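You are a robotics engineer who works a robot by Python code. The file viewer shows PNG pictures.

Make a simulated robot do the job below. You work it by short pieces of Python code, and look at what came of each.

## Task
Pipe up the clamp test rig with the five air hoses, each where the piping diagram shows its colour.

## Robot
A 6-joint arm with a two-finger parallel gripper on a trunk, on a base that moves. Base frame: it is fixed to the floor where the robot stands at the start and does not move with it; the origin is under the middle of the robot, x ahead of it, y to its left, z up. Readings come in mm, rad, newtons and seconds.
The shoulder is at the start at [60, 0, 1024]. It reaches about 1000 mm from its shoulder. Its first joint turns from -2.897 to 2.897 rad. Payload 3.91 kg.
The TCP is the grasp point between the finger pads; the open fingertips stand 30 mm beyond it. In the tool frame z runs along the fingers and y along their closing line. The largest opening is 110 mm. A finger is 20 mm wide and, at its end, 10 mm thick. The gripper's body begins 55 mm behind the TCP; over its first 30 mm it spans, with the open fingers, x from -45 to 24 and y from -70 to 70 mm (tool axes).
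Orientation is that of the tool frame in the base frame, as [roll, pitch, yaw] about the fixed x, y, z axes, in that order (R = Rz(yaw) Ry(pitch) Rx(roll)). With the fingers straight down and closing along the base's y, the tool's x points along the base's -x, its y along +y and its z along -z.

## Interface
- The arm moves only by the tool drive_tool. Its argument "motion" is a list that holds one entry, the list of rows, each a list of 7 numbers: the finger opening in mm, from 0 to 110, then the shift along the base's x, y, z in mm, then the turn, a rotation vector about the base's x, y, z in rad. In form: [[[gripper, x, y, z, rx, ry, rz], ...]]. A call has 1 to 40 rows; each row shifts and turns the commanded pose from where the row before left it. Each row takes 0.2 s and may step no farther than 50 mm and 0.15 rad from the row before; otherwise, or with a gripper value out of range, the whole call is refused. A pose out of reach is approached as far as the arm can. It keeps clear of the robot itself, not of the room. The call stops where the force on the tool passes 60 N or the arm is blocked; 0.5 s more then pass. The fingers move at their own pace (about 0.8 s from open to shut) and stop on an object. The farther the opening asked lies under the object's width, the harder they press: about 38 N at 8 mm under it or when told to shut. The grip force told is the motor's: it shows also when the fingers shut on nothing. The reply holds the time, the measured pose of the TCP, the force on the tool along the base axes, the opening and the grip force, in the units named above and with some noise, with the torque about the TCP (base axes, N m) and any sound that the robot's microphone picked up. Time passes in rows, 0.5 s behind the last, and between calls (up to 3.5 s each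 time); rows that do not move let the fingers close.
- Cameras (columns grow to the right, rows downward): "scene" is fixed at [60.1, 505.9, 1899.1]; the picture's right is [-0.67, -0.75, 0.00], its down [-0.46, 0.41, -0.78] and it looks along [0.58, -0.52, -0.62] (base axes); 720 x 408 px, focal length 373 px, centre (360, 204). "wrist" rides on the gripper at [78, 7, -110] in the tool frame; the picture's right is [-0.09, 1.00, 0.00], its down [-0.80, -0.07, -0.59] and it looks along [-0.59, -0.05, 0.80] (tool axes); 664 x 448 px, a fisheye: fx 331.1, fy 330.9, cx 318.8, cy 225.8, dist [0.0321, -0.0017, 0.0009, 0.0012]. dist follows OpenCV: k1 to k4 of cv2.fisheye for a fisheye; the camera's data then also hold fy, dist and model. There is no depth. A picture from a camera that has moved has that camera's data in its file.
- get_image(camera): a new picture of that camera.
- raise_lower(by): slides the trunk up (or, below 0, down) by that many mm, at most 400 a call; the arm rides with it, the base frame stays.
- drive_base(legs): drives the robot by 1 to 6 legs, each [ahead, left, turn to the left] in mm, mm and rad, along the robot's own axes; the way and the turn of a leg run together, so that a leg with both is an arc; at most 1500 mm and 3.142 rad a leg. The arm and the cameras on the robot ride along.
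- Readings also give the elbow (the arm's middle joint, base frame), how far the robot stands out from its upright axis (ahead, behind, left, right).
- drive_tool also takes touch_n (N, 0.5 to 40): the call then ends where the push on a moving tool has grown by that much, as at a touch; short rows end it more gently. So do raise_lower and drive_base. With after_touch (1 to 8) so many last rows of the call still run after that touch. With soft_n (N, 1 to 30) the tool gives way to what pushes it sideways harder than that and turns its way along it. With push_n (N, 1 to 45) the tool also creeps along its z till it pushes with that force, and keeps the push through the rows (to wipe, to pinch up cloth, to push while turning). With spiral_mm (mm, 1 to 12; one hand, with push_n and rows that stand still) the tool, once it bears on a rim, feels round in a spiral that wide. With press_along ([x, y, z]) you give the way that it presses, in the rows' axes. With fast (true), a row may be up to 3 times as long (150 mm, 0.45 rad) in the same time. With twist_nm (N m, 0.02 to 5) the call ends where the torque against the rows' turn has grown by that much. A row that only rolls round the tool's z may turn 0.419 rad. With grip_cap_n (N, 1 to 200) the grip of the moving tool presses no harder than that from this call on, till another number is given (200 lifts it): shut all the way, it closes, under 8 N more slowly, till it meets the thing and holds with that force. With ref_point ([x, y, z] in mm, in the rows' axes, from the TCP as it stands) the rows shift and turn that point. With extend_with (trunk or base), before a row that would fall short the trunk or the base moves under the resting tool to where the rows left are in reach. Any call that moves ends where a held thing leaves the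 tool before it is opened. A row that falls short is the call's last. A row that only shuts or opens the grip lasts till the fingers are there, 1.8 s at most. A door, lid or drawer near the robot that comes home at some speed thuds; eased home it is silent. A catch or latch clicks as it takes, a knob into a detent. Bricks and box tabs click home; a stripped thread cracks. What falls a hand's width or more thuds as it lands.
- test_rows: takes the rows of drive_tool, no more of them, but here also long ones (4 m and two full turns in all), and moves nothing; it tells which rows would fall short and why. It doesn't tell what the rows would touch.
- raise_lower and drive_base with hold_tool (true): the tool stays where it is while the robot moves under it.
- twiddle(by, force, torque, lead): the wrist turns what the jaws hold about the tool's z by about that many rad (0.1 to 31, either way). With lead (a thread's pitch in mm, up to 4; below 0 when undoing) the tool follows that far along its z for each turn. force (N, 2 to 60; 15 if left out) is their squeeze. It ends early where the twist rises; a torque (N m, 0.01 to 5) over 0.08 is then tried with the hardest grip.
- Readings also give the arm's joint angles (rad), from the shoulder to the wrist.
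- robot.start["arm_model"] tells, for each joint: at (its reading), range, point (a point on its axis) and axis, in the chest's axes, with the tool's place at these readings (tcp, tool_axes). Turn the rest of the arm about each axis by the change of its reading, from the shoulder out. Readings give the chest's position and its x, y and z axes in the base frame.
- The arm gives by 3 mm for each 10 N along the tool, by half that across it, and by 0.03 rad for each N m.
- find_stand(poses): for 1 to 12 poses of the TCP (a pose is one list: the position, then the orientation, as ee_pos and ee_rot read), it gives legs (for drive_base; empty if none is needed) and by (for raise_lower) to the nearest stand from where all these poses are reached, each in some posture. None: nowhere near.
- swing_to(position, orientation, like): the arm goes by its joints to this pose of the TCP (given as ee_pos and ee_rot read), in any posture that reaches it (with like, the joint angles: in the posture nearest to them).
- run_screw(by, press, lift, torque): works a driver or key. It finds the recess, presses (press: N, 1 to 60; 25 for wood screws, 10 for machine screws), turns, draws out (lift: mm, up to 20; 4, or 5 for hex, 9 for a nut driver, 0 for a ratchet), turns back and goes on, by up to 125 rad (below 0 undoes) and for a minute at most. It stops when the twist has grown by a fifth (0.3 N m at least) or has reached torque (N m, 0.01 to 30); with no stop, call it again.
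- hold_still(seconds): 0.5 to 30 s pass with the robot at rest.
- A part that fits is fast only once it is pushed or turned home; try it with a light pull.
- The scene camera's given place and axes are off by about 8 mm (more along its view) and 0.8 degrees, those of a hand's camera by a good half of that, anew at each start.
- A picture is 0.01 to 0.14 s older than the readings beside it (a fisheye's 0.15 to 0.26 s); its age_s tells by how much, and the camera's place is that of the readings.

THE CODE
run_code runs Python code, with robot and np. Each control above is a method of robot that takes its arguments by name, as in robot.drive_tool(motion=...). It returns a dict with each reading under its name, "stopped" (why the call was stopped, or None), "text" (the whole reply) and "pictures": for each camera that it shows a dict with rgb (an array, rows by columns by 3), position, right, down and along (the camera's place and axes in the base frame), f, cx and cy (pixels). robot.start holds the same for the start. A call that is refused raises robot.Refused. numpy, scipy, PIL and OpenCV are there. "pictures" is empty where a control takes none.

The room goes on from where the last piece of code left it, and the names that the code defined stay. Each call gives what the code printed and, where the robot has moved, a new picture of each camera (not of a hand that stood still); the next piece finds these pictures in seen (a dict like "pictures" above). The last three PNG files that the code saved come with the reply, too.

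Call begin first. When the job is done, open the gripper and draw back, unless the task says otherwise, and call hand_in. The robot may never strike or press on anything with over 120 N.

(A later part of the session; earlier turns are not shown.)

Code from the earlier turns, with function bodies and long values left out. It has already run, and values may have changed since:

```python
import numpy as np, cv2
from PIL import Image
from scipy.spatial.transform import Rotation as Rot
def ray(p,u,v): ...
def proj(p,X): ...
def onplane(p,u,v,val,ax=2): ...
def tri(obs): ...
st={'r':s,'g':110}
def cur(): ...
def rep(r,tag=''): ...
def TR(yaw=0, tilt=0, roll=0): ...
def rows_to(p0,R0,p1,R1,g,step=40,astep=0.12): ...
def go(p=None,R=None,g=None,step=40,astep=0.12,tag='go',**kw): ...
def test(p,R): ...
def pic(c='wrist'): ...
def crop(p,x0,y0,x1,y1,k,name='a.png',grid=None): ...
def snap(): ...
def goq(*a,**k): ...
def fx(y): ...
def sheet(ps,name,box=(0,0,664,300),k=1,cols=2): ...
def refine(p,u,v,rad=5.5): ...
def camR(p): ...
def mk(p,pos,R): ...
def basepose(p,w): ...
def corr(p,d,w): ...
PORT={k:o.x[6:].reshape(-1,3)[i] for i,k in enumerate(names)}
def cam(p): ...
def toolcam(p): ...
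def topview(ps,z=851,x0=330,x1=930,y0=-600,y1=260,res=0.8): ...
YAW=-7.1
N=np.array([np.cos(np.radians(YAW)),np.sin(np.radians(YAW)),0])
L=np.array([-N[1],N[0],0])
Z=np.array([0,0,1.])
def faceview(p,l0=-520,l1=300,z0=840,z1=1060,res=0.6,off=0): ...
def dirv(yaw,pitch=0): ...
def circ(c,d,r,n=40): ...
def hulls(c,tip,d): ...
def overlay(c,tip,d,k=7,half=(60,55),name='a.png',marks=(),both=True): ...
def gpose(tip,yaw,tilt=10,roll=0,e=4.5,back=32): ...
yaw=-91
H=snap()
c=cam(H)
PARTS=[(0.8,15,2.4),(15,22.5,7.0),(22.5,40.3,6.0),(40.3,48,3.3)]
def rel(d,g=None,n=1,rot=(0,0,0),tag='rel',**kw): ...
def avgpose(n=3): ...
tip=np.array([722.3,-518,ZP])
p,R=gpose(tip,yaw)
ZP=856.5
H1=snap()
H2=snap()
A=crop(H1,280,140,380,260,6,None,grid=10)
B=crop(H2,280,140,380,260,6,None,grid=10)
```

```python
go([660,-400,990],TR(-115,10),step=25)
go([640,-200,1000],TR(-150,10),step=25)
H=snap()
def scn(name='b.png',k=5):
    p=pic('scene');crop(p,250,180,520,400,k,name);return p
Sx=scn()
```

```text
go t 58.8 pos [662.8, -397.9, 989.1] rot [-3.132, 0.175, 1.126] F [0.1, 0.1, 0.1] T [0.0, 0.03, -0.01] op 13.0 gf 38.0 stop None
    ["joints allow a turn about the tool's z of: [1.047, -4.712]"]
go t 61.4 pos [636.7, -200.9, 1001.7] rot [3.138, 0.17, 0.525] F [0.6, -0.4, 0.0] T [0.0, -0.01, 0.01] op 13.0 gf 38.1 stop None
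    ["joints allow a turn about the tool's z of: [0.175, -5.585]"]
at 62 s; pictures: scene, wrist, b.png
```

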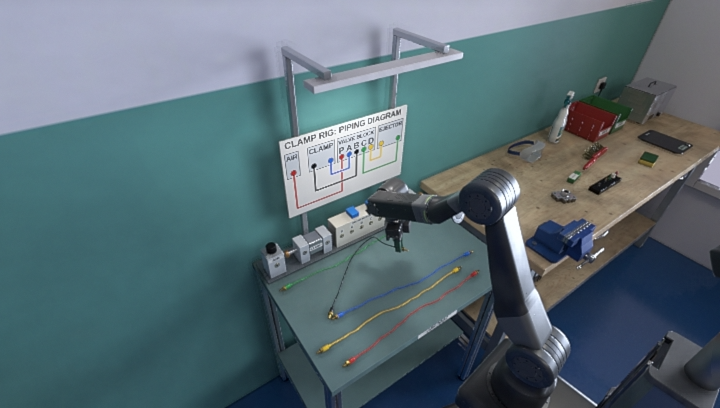

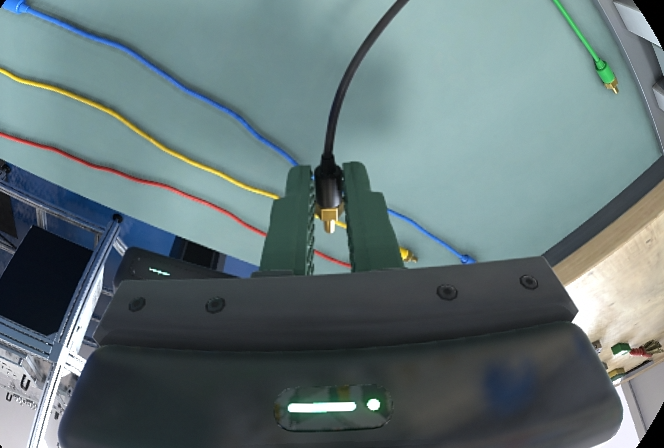

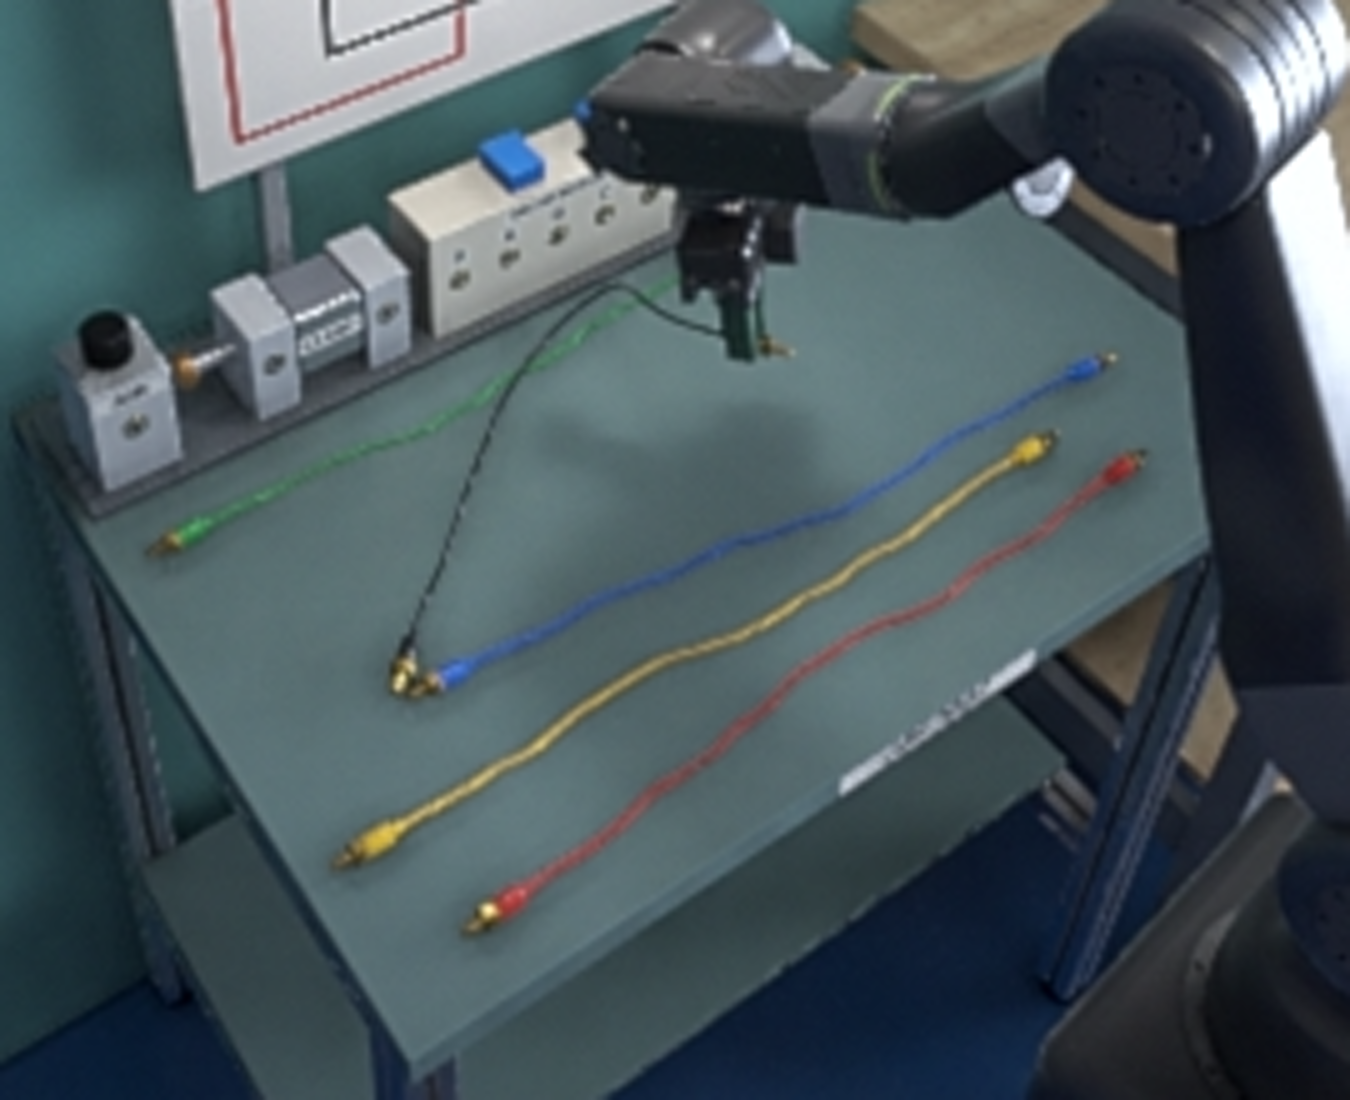

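```python
go([640,-330,980],TR(-115,10),step=20)
go([640,-470,940],TR(-100,10),step=20)
H=snap()
Sx=scn()
```

```text
go t 64.0 pos [641.6, -333.0, 978.3] rot [-3.141, 0.174, 1.135] F [-0.6, 0.4, -0.2] T [-0.02, -0.01, -0.03] op 13.0 gf 38.4 stop None
    ["joints allow a turn about the tool's z of: [1.047, -4.887]"]
go t 66.8 pos [639.6, -466.2, 941.5] rot [3.141, 0.179, 1.398] F [-0.3, 0.6, 0.3] T [0.04, 0.01, 0.01] op 13.0 gf 37.8 stop None
    ["joints allow a turn about the tool's z of: [1.396, -4.363]"]
at 67 s; pictures: scene, wrist, b.png
```

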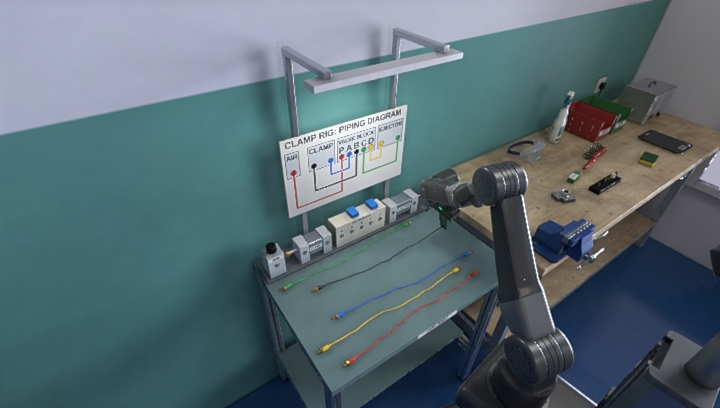

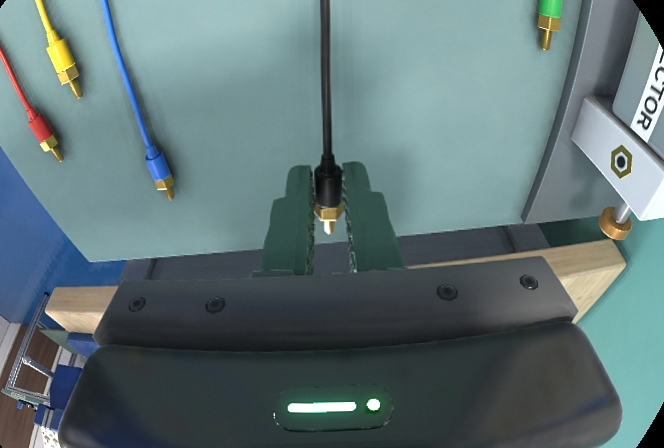

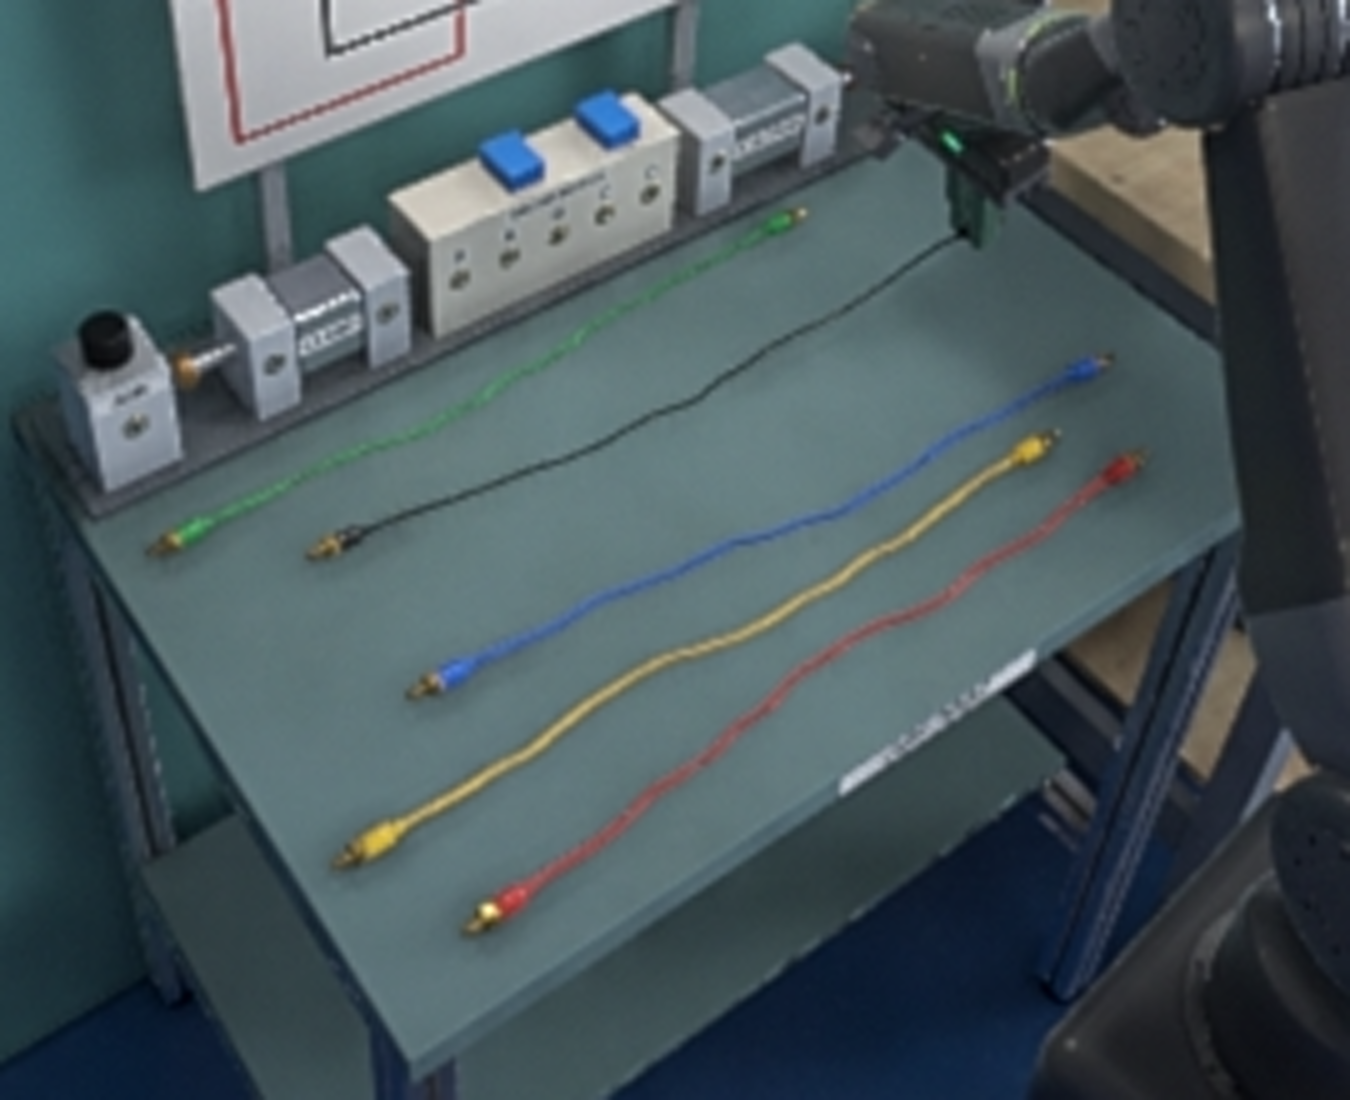

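```python
go([566,-462,915],TR(-101,10),step=15)
avgpose()
p0,_=cur()
rel([0,0,883.0-p0[2]],n=6,touch_n=3)
rel([0,0,0],g=26,n=2)
rel([0,0,60],n=3)
Sx=scn()
```

```text
go t 68.9 pos [565.5, -463.8, 914.7] rot [-3.14, 0.177, 1.382] F [-1.0, -0.5, 0.4] T [0.0, 0.04, 0.01] op 13.0 gf 38.1 stop None
    ["joints allow a turn about the tool's z of: [1.396, -4.363]"]
rel t 72.2 pos [566.7, -462.5, 882.4] rot [-3.14, 0.177, 1.382] F [-0.9, 0.5, -0.1] T [0.02, -0.01, -0.01] op 13.0 gf 37.8 stop None
    ["joints allow a turn about the tool's z of: [1.396, -4.538]"]
rel t 73.2 pos [566.7, -462.9, 882.5] rot [3.141, 0.168, 1.381] F [0.0, 1.3, -0.4] T [-0.02, 0.01, -0.04] op 26.4 gf 0.0 stop None
    ['mean force: [-0.23, -0.19, -0.14]', "joints allow a turn about the tool's z of: [1.396, -4.538]"]
rel t 74.3 pos [566.3, -462.2, 942.7] rot [3.141, 0.168, 1.381] F [-0.4, -0.2, 0.0] T [-0.04, 0.02, -0.01] op 26.4 gf 0.1 stop None
    ["joints allow a turn about the tool's z of: [1.396, -4.363]"]
at 74 s; pictures: scene, wrist, b.png
```

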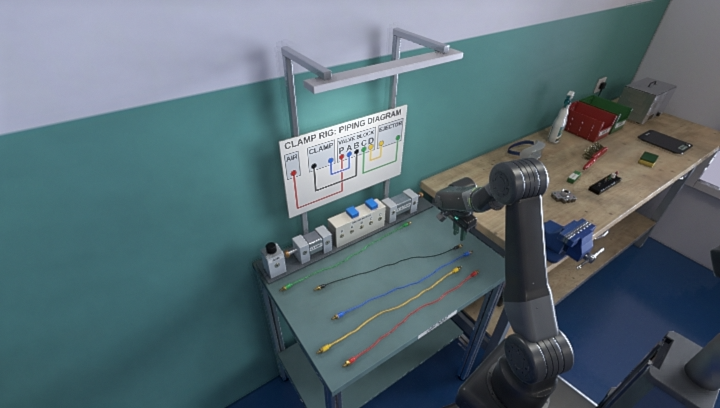

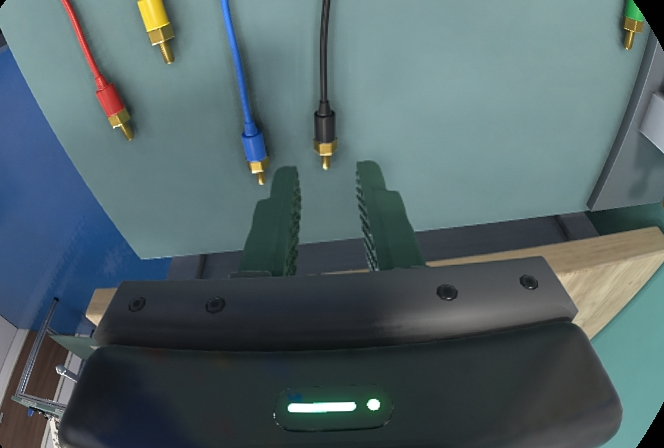

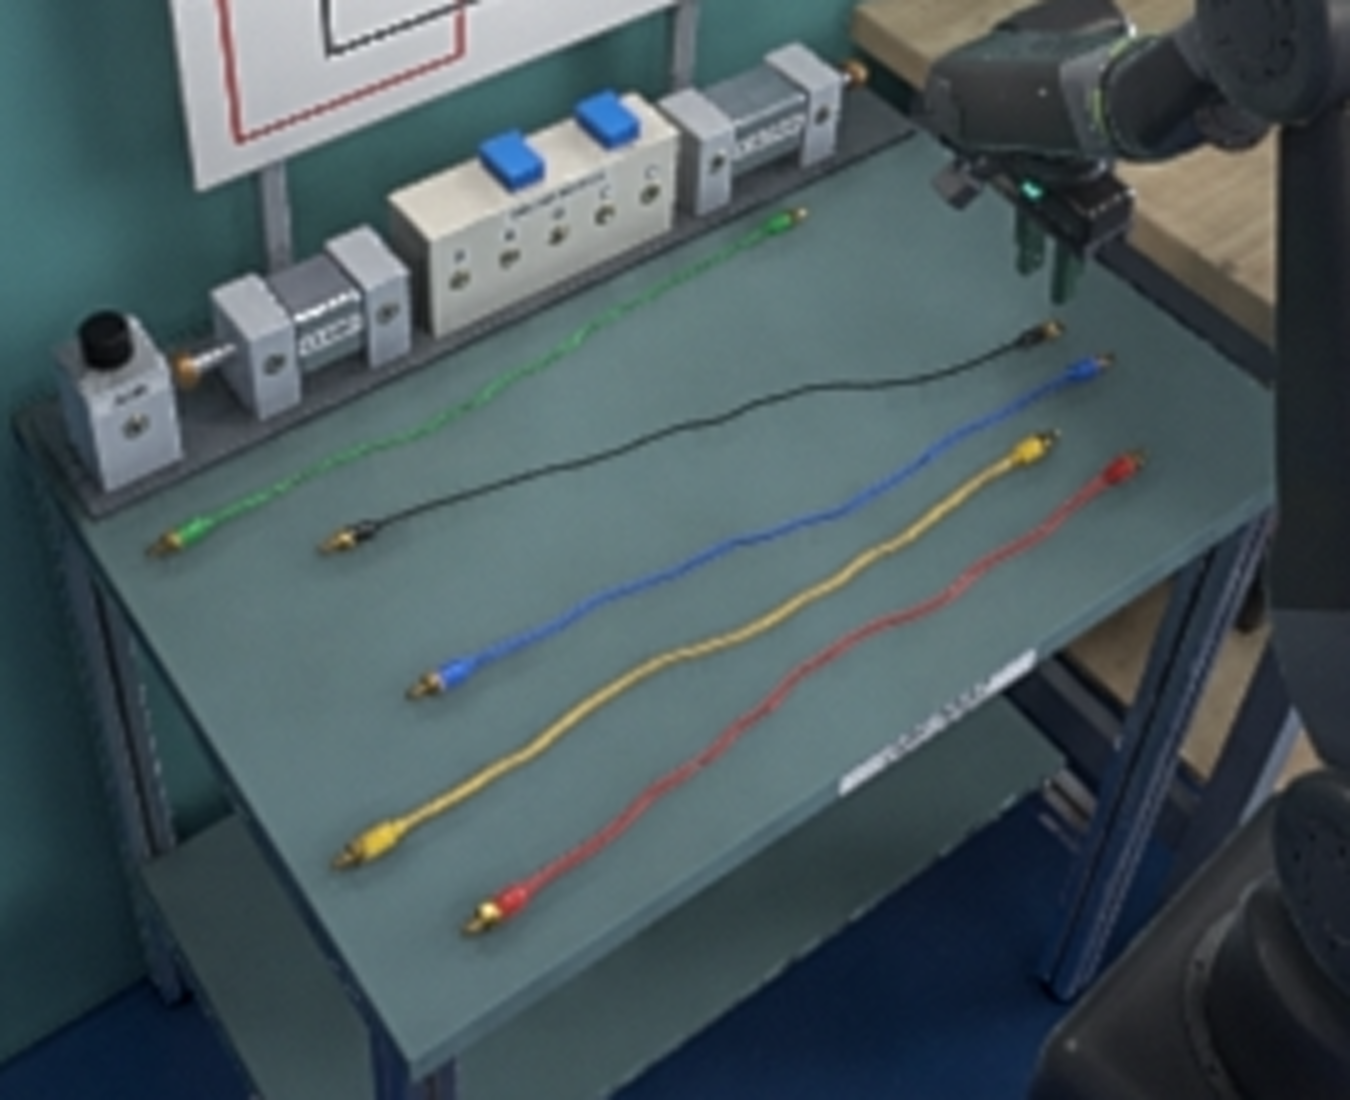

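```python
tip=np.array([780.6,-445.1,ZP]);yaw=-97.2
p,R=gpose(tip,yaw,tilt=6,roll=13,e=2.5);zt=R.apply([0,0,1.]);print(p,zt)
go([700,-420,990],R,g=22)
go(p-60*zt,R)
go(p-25*zt,R,touch_n=3)
H=snap();c=cam(H)
overlay(c,tip,dirv(yaw))
# rail corners
TCm=toolcam(H)
for uv in ((120,281),(540,257)): print(onplane(TCm,*uv,-55,2))
```

```text
[ 778.867 -409.729  883.148] [ 0.209 -0.132 -0.969]
go t 75.6 pos [699.7, -422.3, 990.1] rot [2.918, 0.104, 1.413] F [0.7, -0.6, -0.8] T [0.03, 0.03, 0.0] op 22.2 gf 0.1 stop None
    ["joints allow a turn about the tool's z of: [1.571, -4.363]"]
go t 76.7 pos [766.0, -400.0, 941.7] rot [2.91, 0.106, 1.424] F [0.2, 0.0, 0.7] T [0.03, -0.01, -0.01] op 22.2 gf 0.0 stop None
    ["joints allow a turn about the tool's z of: [1.396, -4.538]"]
go t 78.5 pos [774.3, -407.8, 905.3] rot [2.91, 0.106, 1.424] F [-0.6, -0.5, -0.6] T [0.02, 0.01, 0.02] op 22.2 gf 0.0 stop None
    ["joints allow a turn about the tool's z of: [1.396, -4.538]"]
[ 21.669 -57.225 -55.   ]
[ 21.846  55.046 -55.   ]
at 79 s; pictures: scene, wrist, a.png
```

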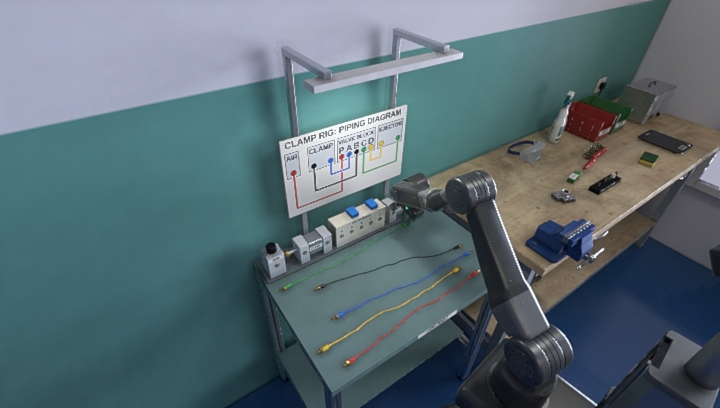

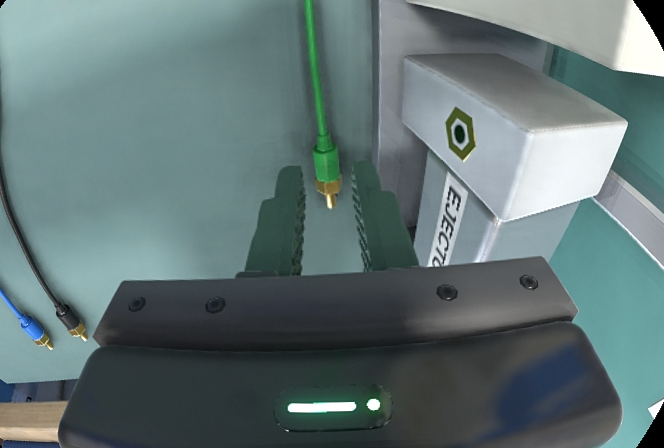

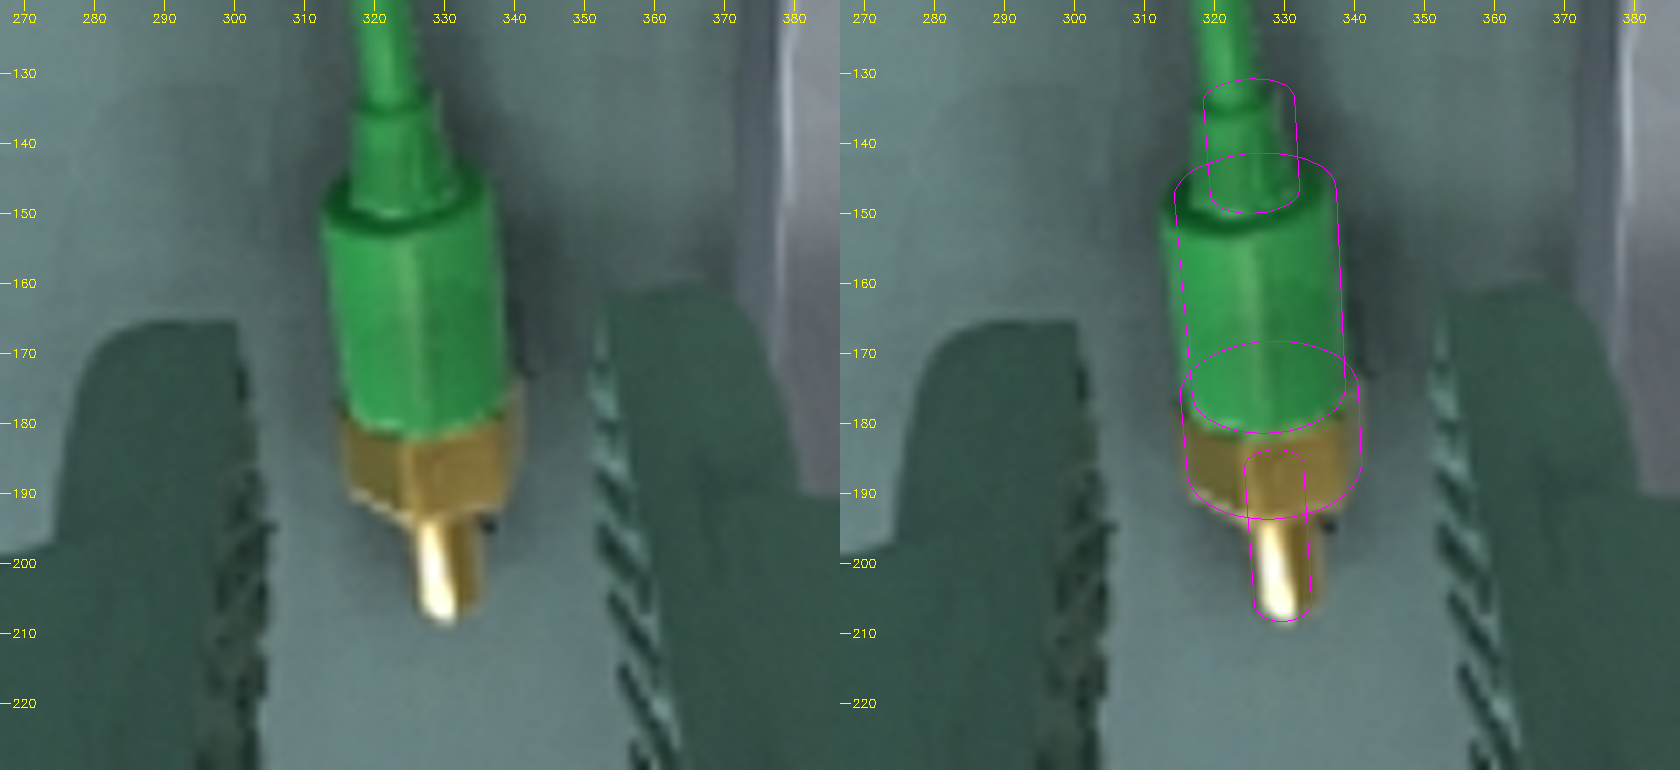

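```python
tip=np.array([780.9,-445.1,ZP]);yaw=-95.5
p,R=gpose(tip,yaw,tilt=6,roll=12,e=2.5);zt=R.apply([0,0,1.]);print(p)
avgpose()
go(p-8*zt,R,g=19,touch_n=3)
avgpose(2);p0,_=cur();d=p+3*zt-p0
r=rel(d,n=12,touch_n=2.5)
print(avgpose()['ee_pos'],st['r']['contact_force'])
H=snap();overlay(cam(H),tip,dirv(yaw))
```

```text
[ 778.583 -409.841  883.252]
go t 81.7 pos [777.3, -408.9, 891.3] rot [2.936, 0.097, 1.456] F [0.1, -0.1, 0.1] T [0.03, 0.0, -0.02] op 19.4 gf 0.0 stop None
    ["joints allow a turn about the tool's z of: [1.396, -4.363]"]
rel t 85.6 pos [777.6, -408.5, 883.1] rot [2.936, 0.097, 1.456] F [-0.4, 0.5, 0.8] T [-0.01, 0.01, 0.0] op 19.4 gf 0.3 stop stopped in row 12: the force on the tool changed by as much as was asked; the commanded pose now lies on the row's line, as far along as the tool got
    ["joints allow a turn about the tool's z of: [1.396, -4.363]", "stopped in row 12: the force on the tool changed by as much as was asked; the commanded pose now lies on the row's line, as far along as the tool got"]
[777.6, -408.4, 883.1] [-0.27, 0.0, 0.4]
at 88 s; pictures: scene, wrist, a.png
```

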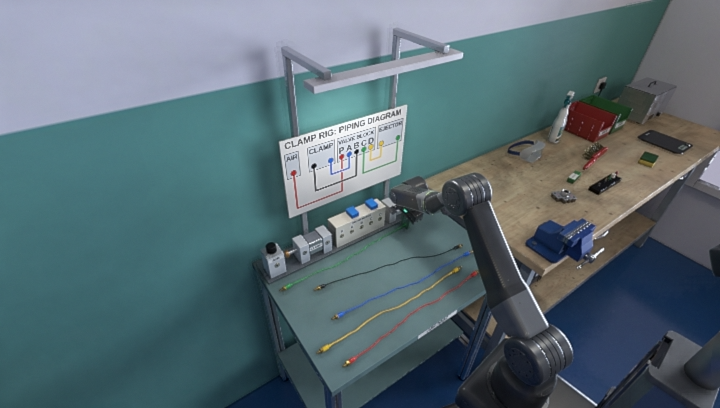

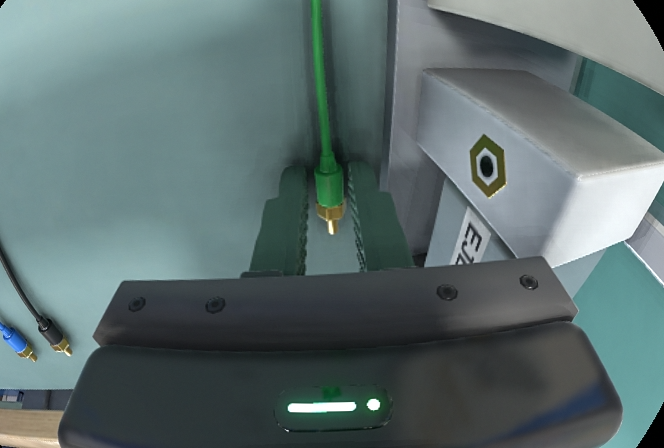

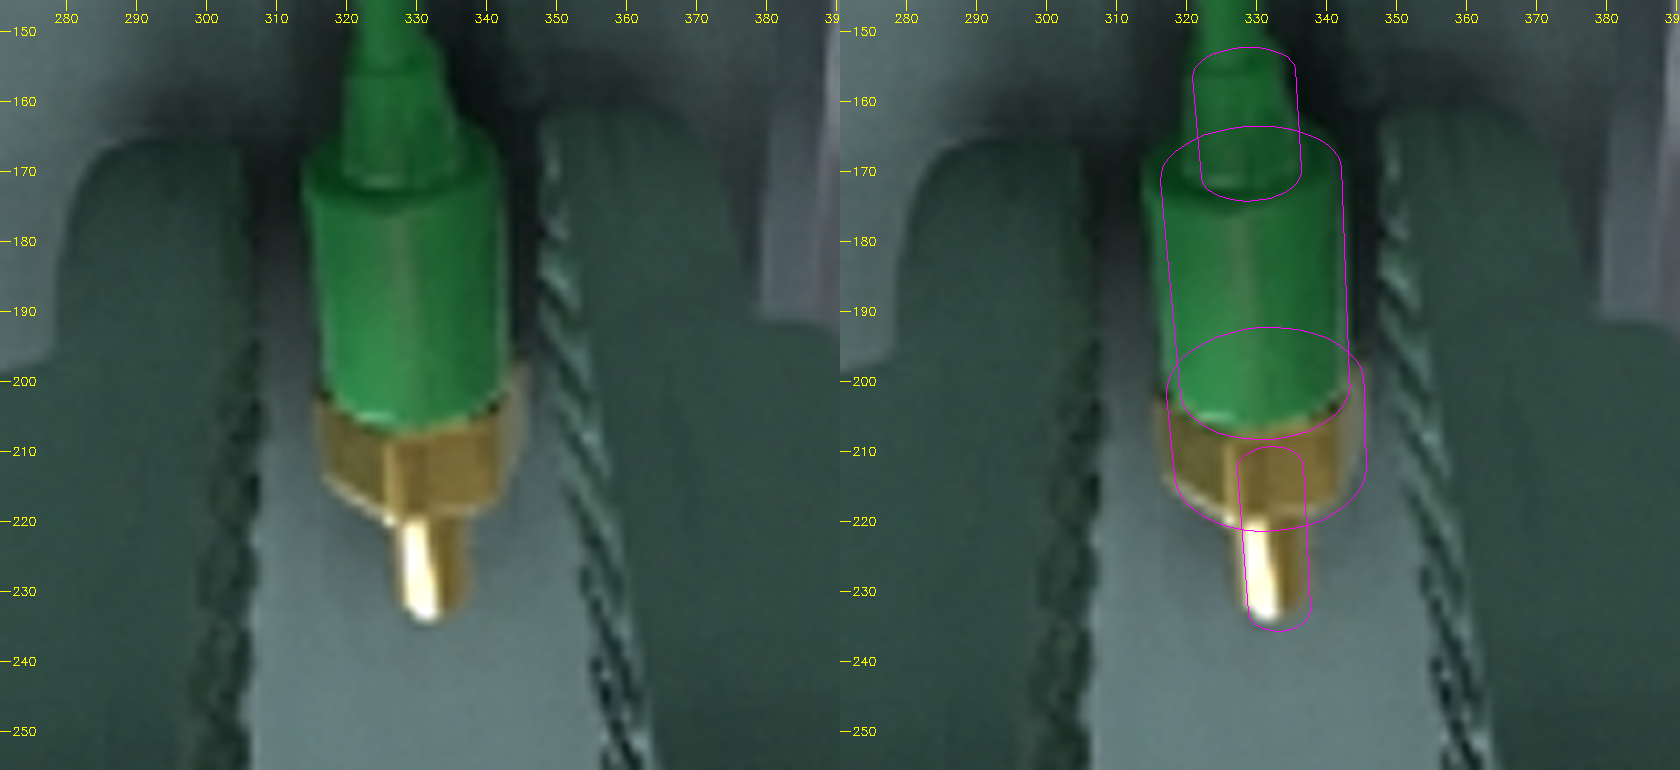

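```python
rel([0,0,0],g=0)
rel([0,0,0],n=2)
avgpose(2);pg,Rg=cur()
H1=snap()
rel(-40*zt,n=4,touch_n=5)
rel([-30,0,10],n=2)
H2=snap()
tt=Rg.inv().apply(tip-pg);dt=Rg.inv().apply(dirv(yaw));print(tt,dt)
tt[1]=0;dt[1]=0;dt/=np.linalg.norm(dt)
A=overlay(toolcam(H1),tt,dt,name=None,both=False);B=overlay(toolcam(H2),tt,dt,name=None,both=False)
Image.fromarray(np.hstack([A,B])).save('a.png')
```

```text
rel t 88.4 pos [777.8, -408.4, 883.1] rot [2.936, 0.097, 1.456] F [-0.3, 0.1, 0.5] T [0.0, -0.01, 0.0] op 11.7 gf 37.9 stop None
    ['mean force: [-0.14, -0.23, 0.04]', "joints allow a turn about the tool's z of: [1.396, -4.363]"]
rel t 88.9 pos [777.8, -408.4, 883.1] rot [2.936, 0.097, 1.456] F [-0.4, 0.4, 0.2] T [0.02, 0.0, 0.02] op 11.7 gf 37.8 stop None
    ['mean force: [0.34, 0.03, 0.16]', "joints allow a turn about the tool's z of: [1.396, -4.363]"]
rel t 92.4 pos [770.7, -403.7, 923.2] rot [2.938, 0.099, 1.456] F [-0.1, 0.3, -0.8] T [0.0, 0.0, 0.04] op 11.7 gf 38.2 stop None
    ["joints allow a turn about the tool's z of: [1.396, -4.363]"]
rel t 93.3 pos [740.3, -405.2, 933.2] rot [2.936, 0.097, 1.455] F [-1.0, 0.6, -0.7] T [-0.01, -0.03, -0.03] op 11.7 gf 37.9 stop None
    ["joints allow a turn about the tool's z of: [1.396, -4.363]"]
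[-33.357   1.011  30.827] [-0.995 -0.001  0.099]
at 94 s; pictures: scene, wrist, a.png
```

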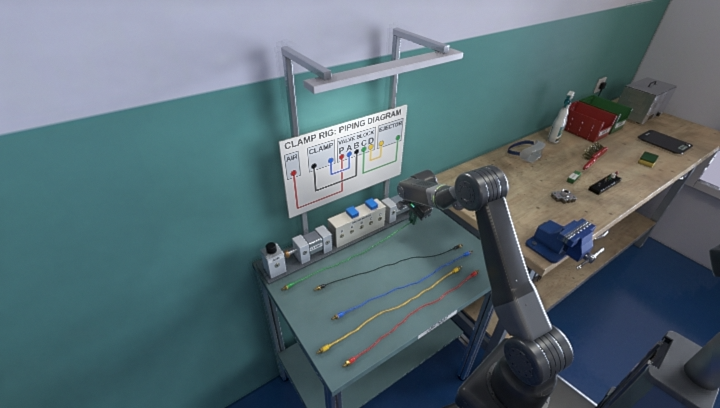

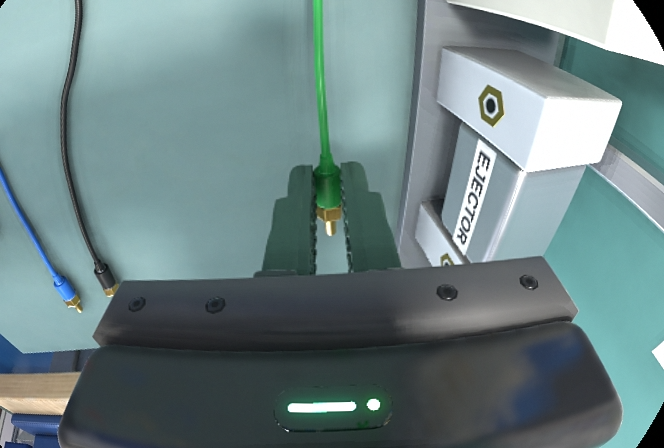

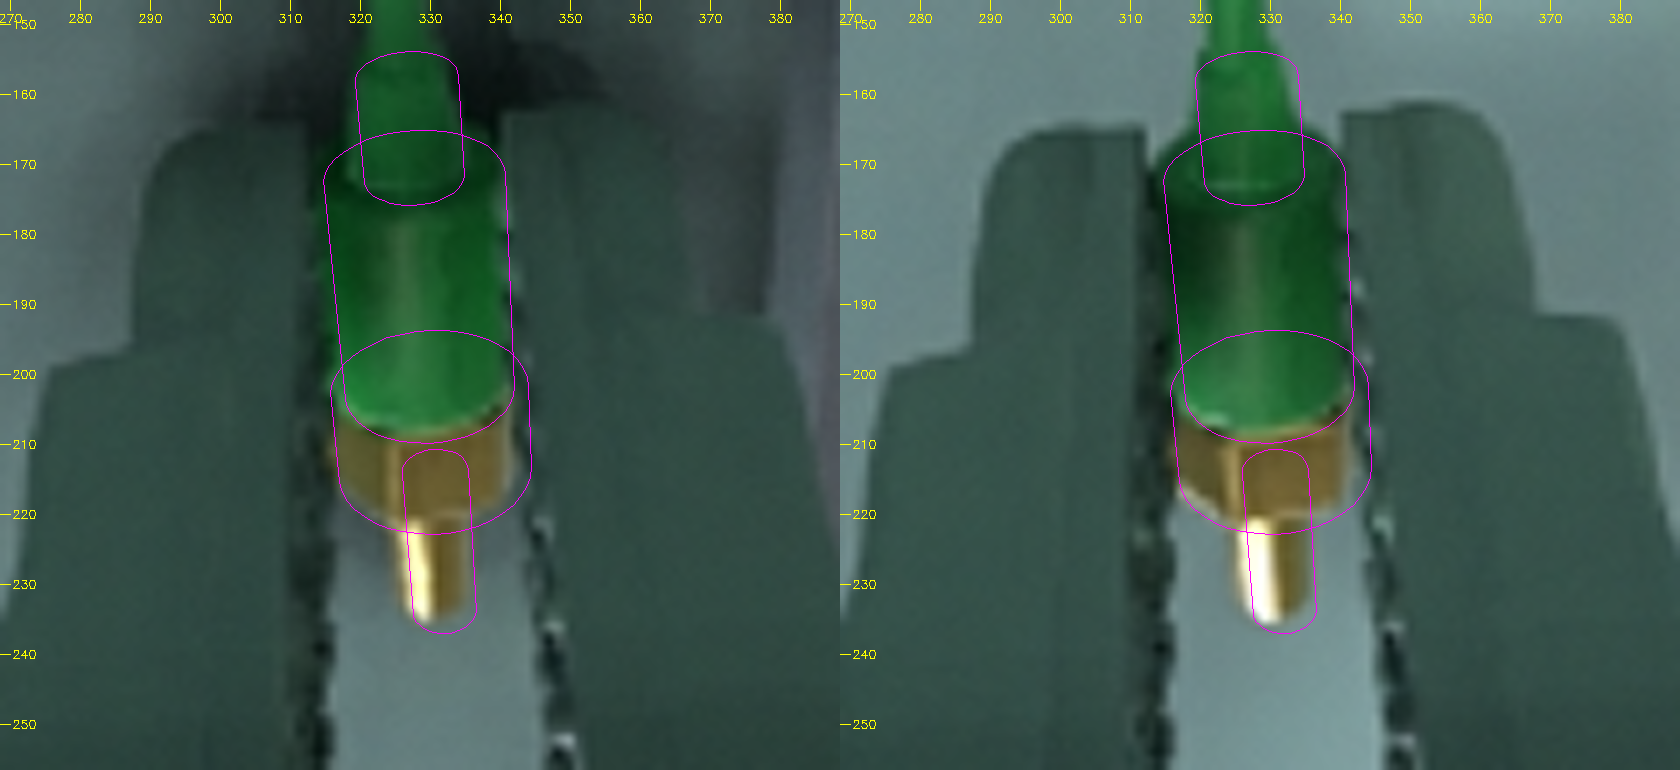

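```python
PARTS=[(1.5,15,2.45),(15,22.5,6.9),(22.5,40.0,6.4),(40.0,48,3.3)]
tt=np.array([-33.2,-0.6,30.8])
def ipose(k,gap,dl=0,dz=0):
    R=TR(YAW,np.degrees(np.arcsin(dt[2])))
    return PORT[k]-gap*N+dl*L+dz*Z-R.apply(tt),R
def tipnow():
    p,R=cur();return p+R.apply(tt)
def inport(X,k):
    d=X-PORT[k];return np.array([d@N,d@L,d[2]]).round(2)
go([720,-470,960],TR(-70,6),step=20,astep=0.08)
p,R=ipose('ER',50,dz=10);go(p,R,step=20,astep=0.08)
avgpose(2)
p,R=ipose('ER',12);go(p,R,step=10,touch_n=3)
avgpose(3);print(inport(tipnow(),'ER'))
H=snap();c=cam(H);TCm=toolcam(H)
p0,R0=cur()
overlay(TCm,tt,dt,marks=[R0.inv().apply(PORT['ER']-p0),tt+12*dt],half=(50,70),k=6)
Sx=scn()
```

```text
go t 95.5 pos [721.1, -469.4, 959.7] rot [3.139, 0.106, 1.913] F [1.1, 0.0, 0.7] T [0.01, -0.04, -0.03] op 11.7 gf 37.9 stop None
    ["joints allow a turn about the tool's z of: [2.094, -3.84]"]
go t 98.9 pos [728.5, -483.9, 949.4] rot [3.141, 0.096, 3.023] F [0.4, -0.2, -0.2] T [0.01, 0.01, 0.02] op 11.7 gf 37.7 stop None
    ["joints allow a turn about the tool's z of: [3.316, -2.618]"]
go t 102.0 pos [765.7, -488.1, 940.0] rot [-3.14, 0.101, 3.015] F [0.4, -0.8, -0.5] T [0.03, -0.01, -0.03] op 11.7 gf 38.3 stop None
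    ["joints allow a turn about the tool's z of: [3.142, -2.618]"]
[-13.36   0.32  -0.  ]
at 104 s; pictures: scene, wrist, a.png, b.png
```

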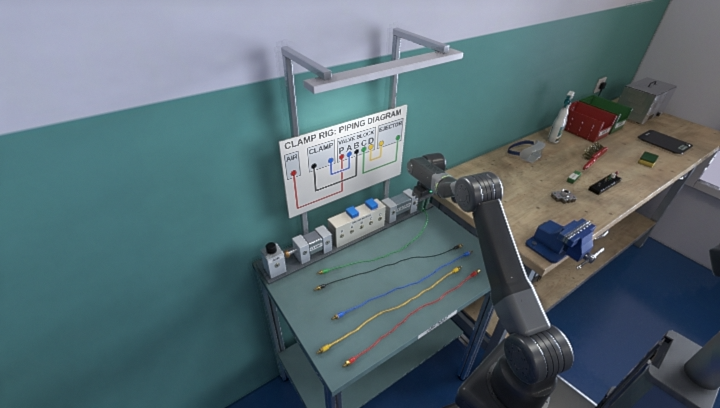

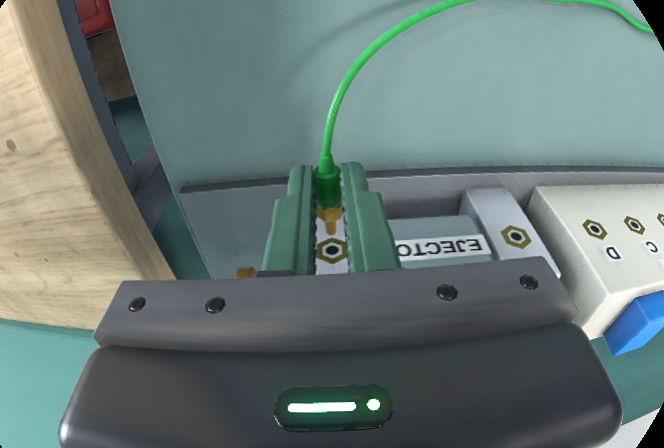

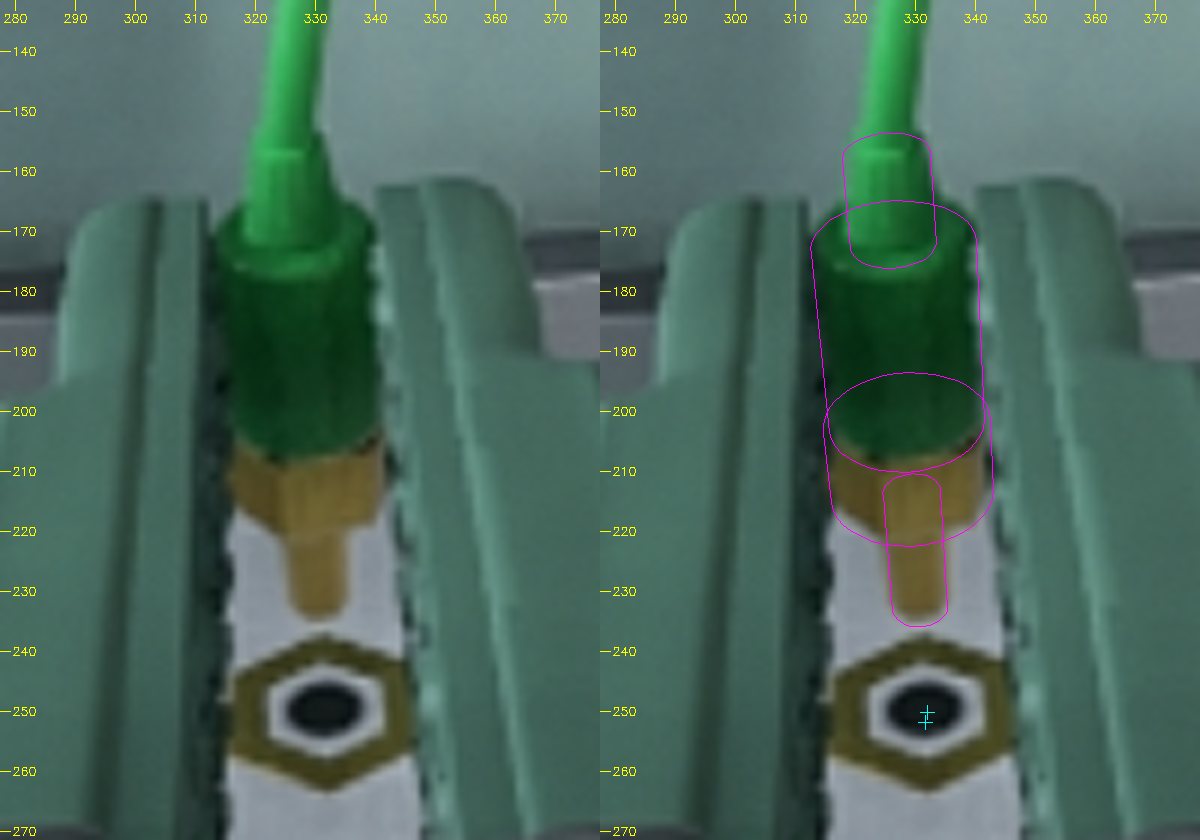

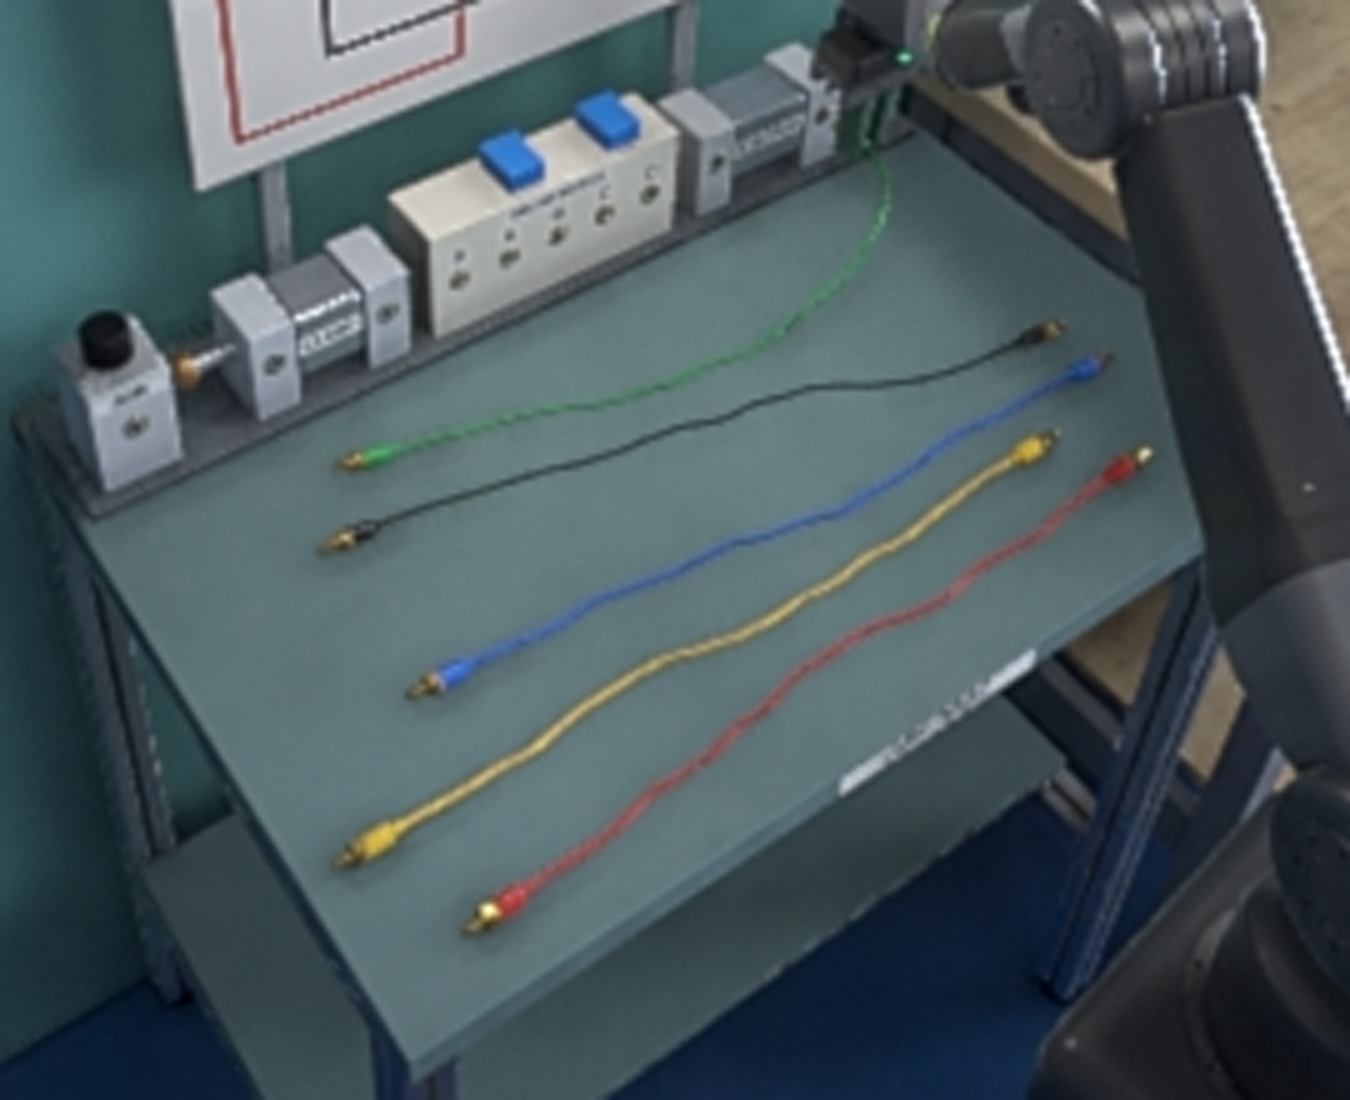

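```python
def pf(F): F=np.array(F);return np.array([F@N,F@L,F[2]]).round(1)
def state(k,n=2):
    r=avgpose(n);print('   tip',inport(tipnow(),k),'F',pf(r['contact_force']),'op',r['opening']);return inport(tipnow(),k),pf(r['contact_force'])
rel(10*N-0.2*L,n=4,touch_n=4);state('ER')
r=rel(18*N,n=18,touch_n=4);state('ER')
H=snap();p0,R0=cur()
overlay(toolcam(H),tt,dt,marks=[R0.inv().apply(PORT['ER']-p0)],half=(50,70),k=6)
```

```text
rel t 105.2 pos [777.2, -490.1, 941.0] rot [-3.14, 0.1, 3.017] F [-0.1, -0.3, -0.6] T [0.02, 0.02, -0.05] op 11.7 gf 37.8 stop None
    ["joints allow a turn about the tool's z of: [3.142, -2.618]"]
   tip [-1.8  -0.39  1.43] F [ 0.1 -0.4  0.1] op 11.7
rel t 108.8 pos [784.8, -489.5, 940.4] rot [-3.139, 0.106, 3.012] F [0.4, -2.0, -0.2] T [-0.05, -0.02, -0.08] op 11.7 gf 38.4 stop stopped in row 10: the force on the tool changed by as much as was asked; the commanded pose now lies on the row's line, as far along as the tool got
    ["joints allow a turn about the tool's z of: [3.142, -2.618]", "stopped in row 10: the force on the tool changed by as much as was asked; the commanded pose now lies on the row's line, as far along as the tool got"]
   tip [5.61 1.13 0.71] F [ 0.8 -1.5  0.4] op 11.7
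at 110 s; pictures: scene, wrist, a.png
```

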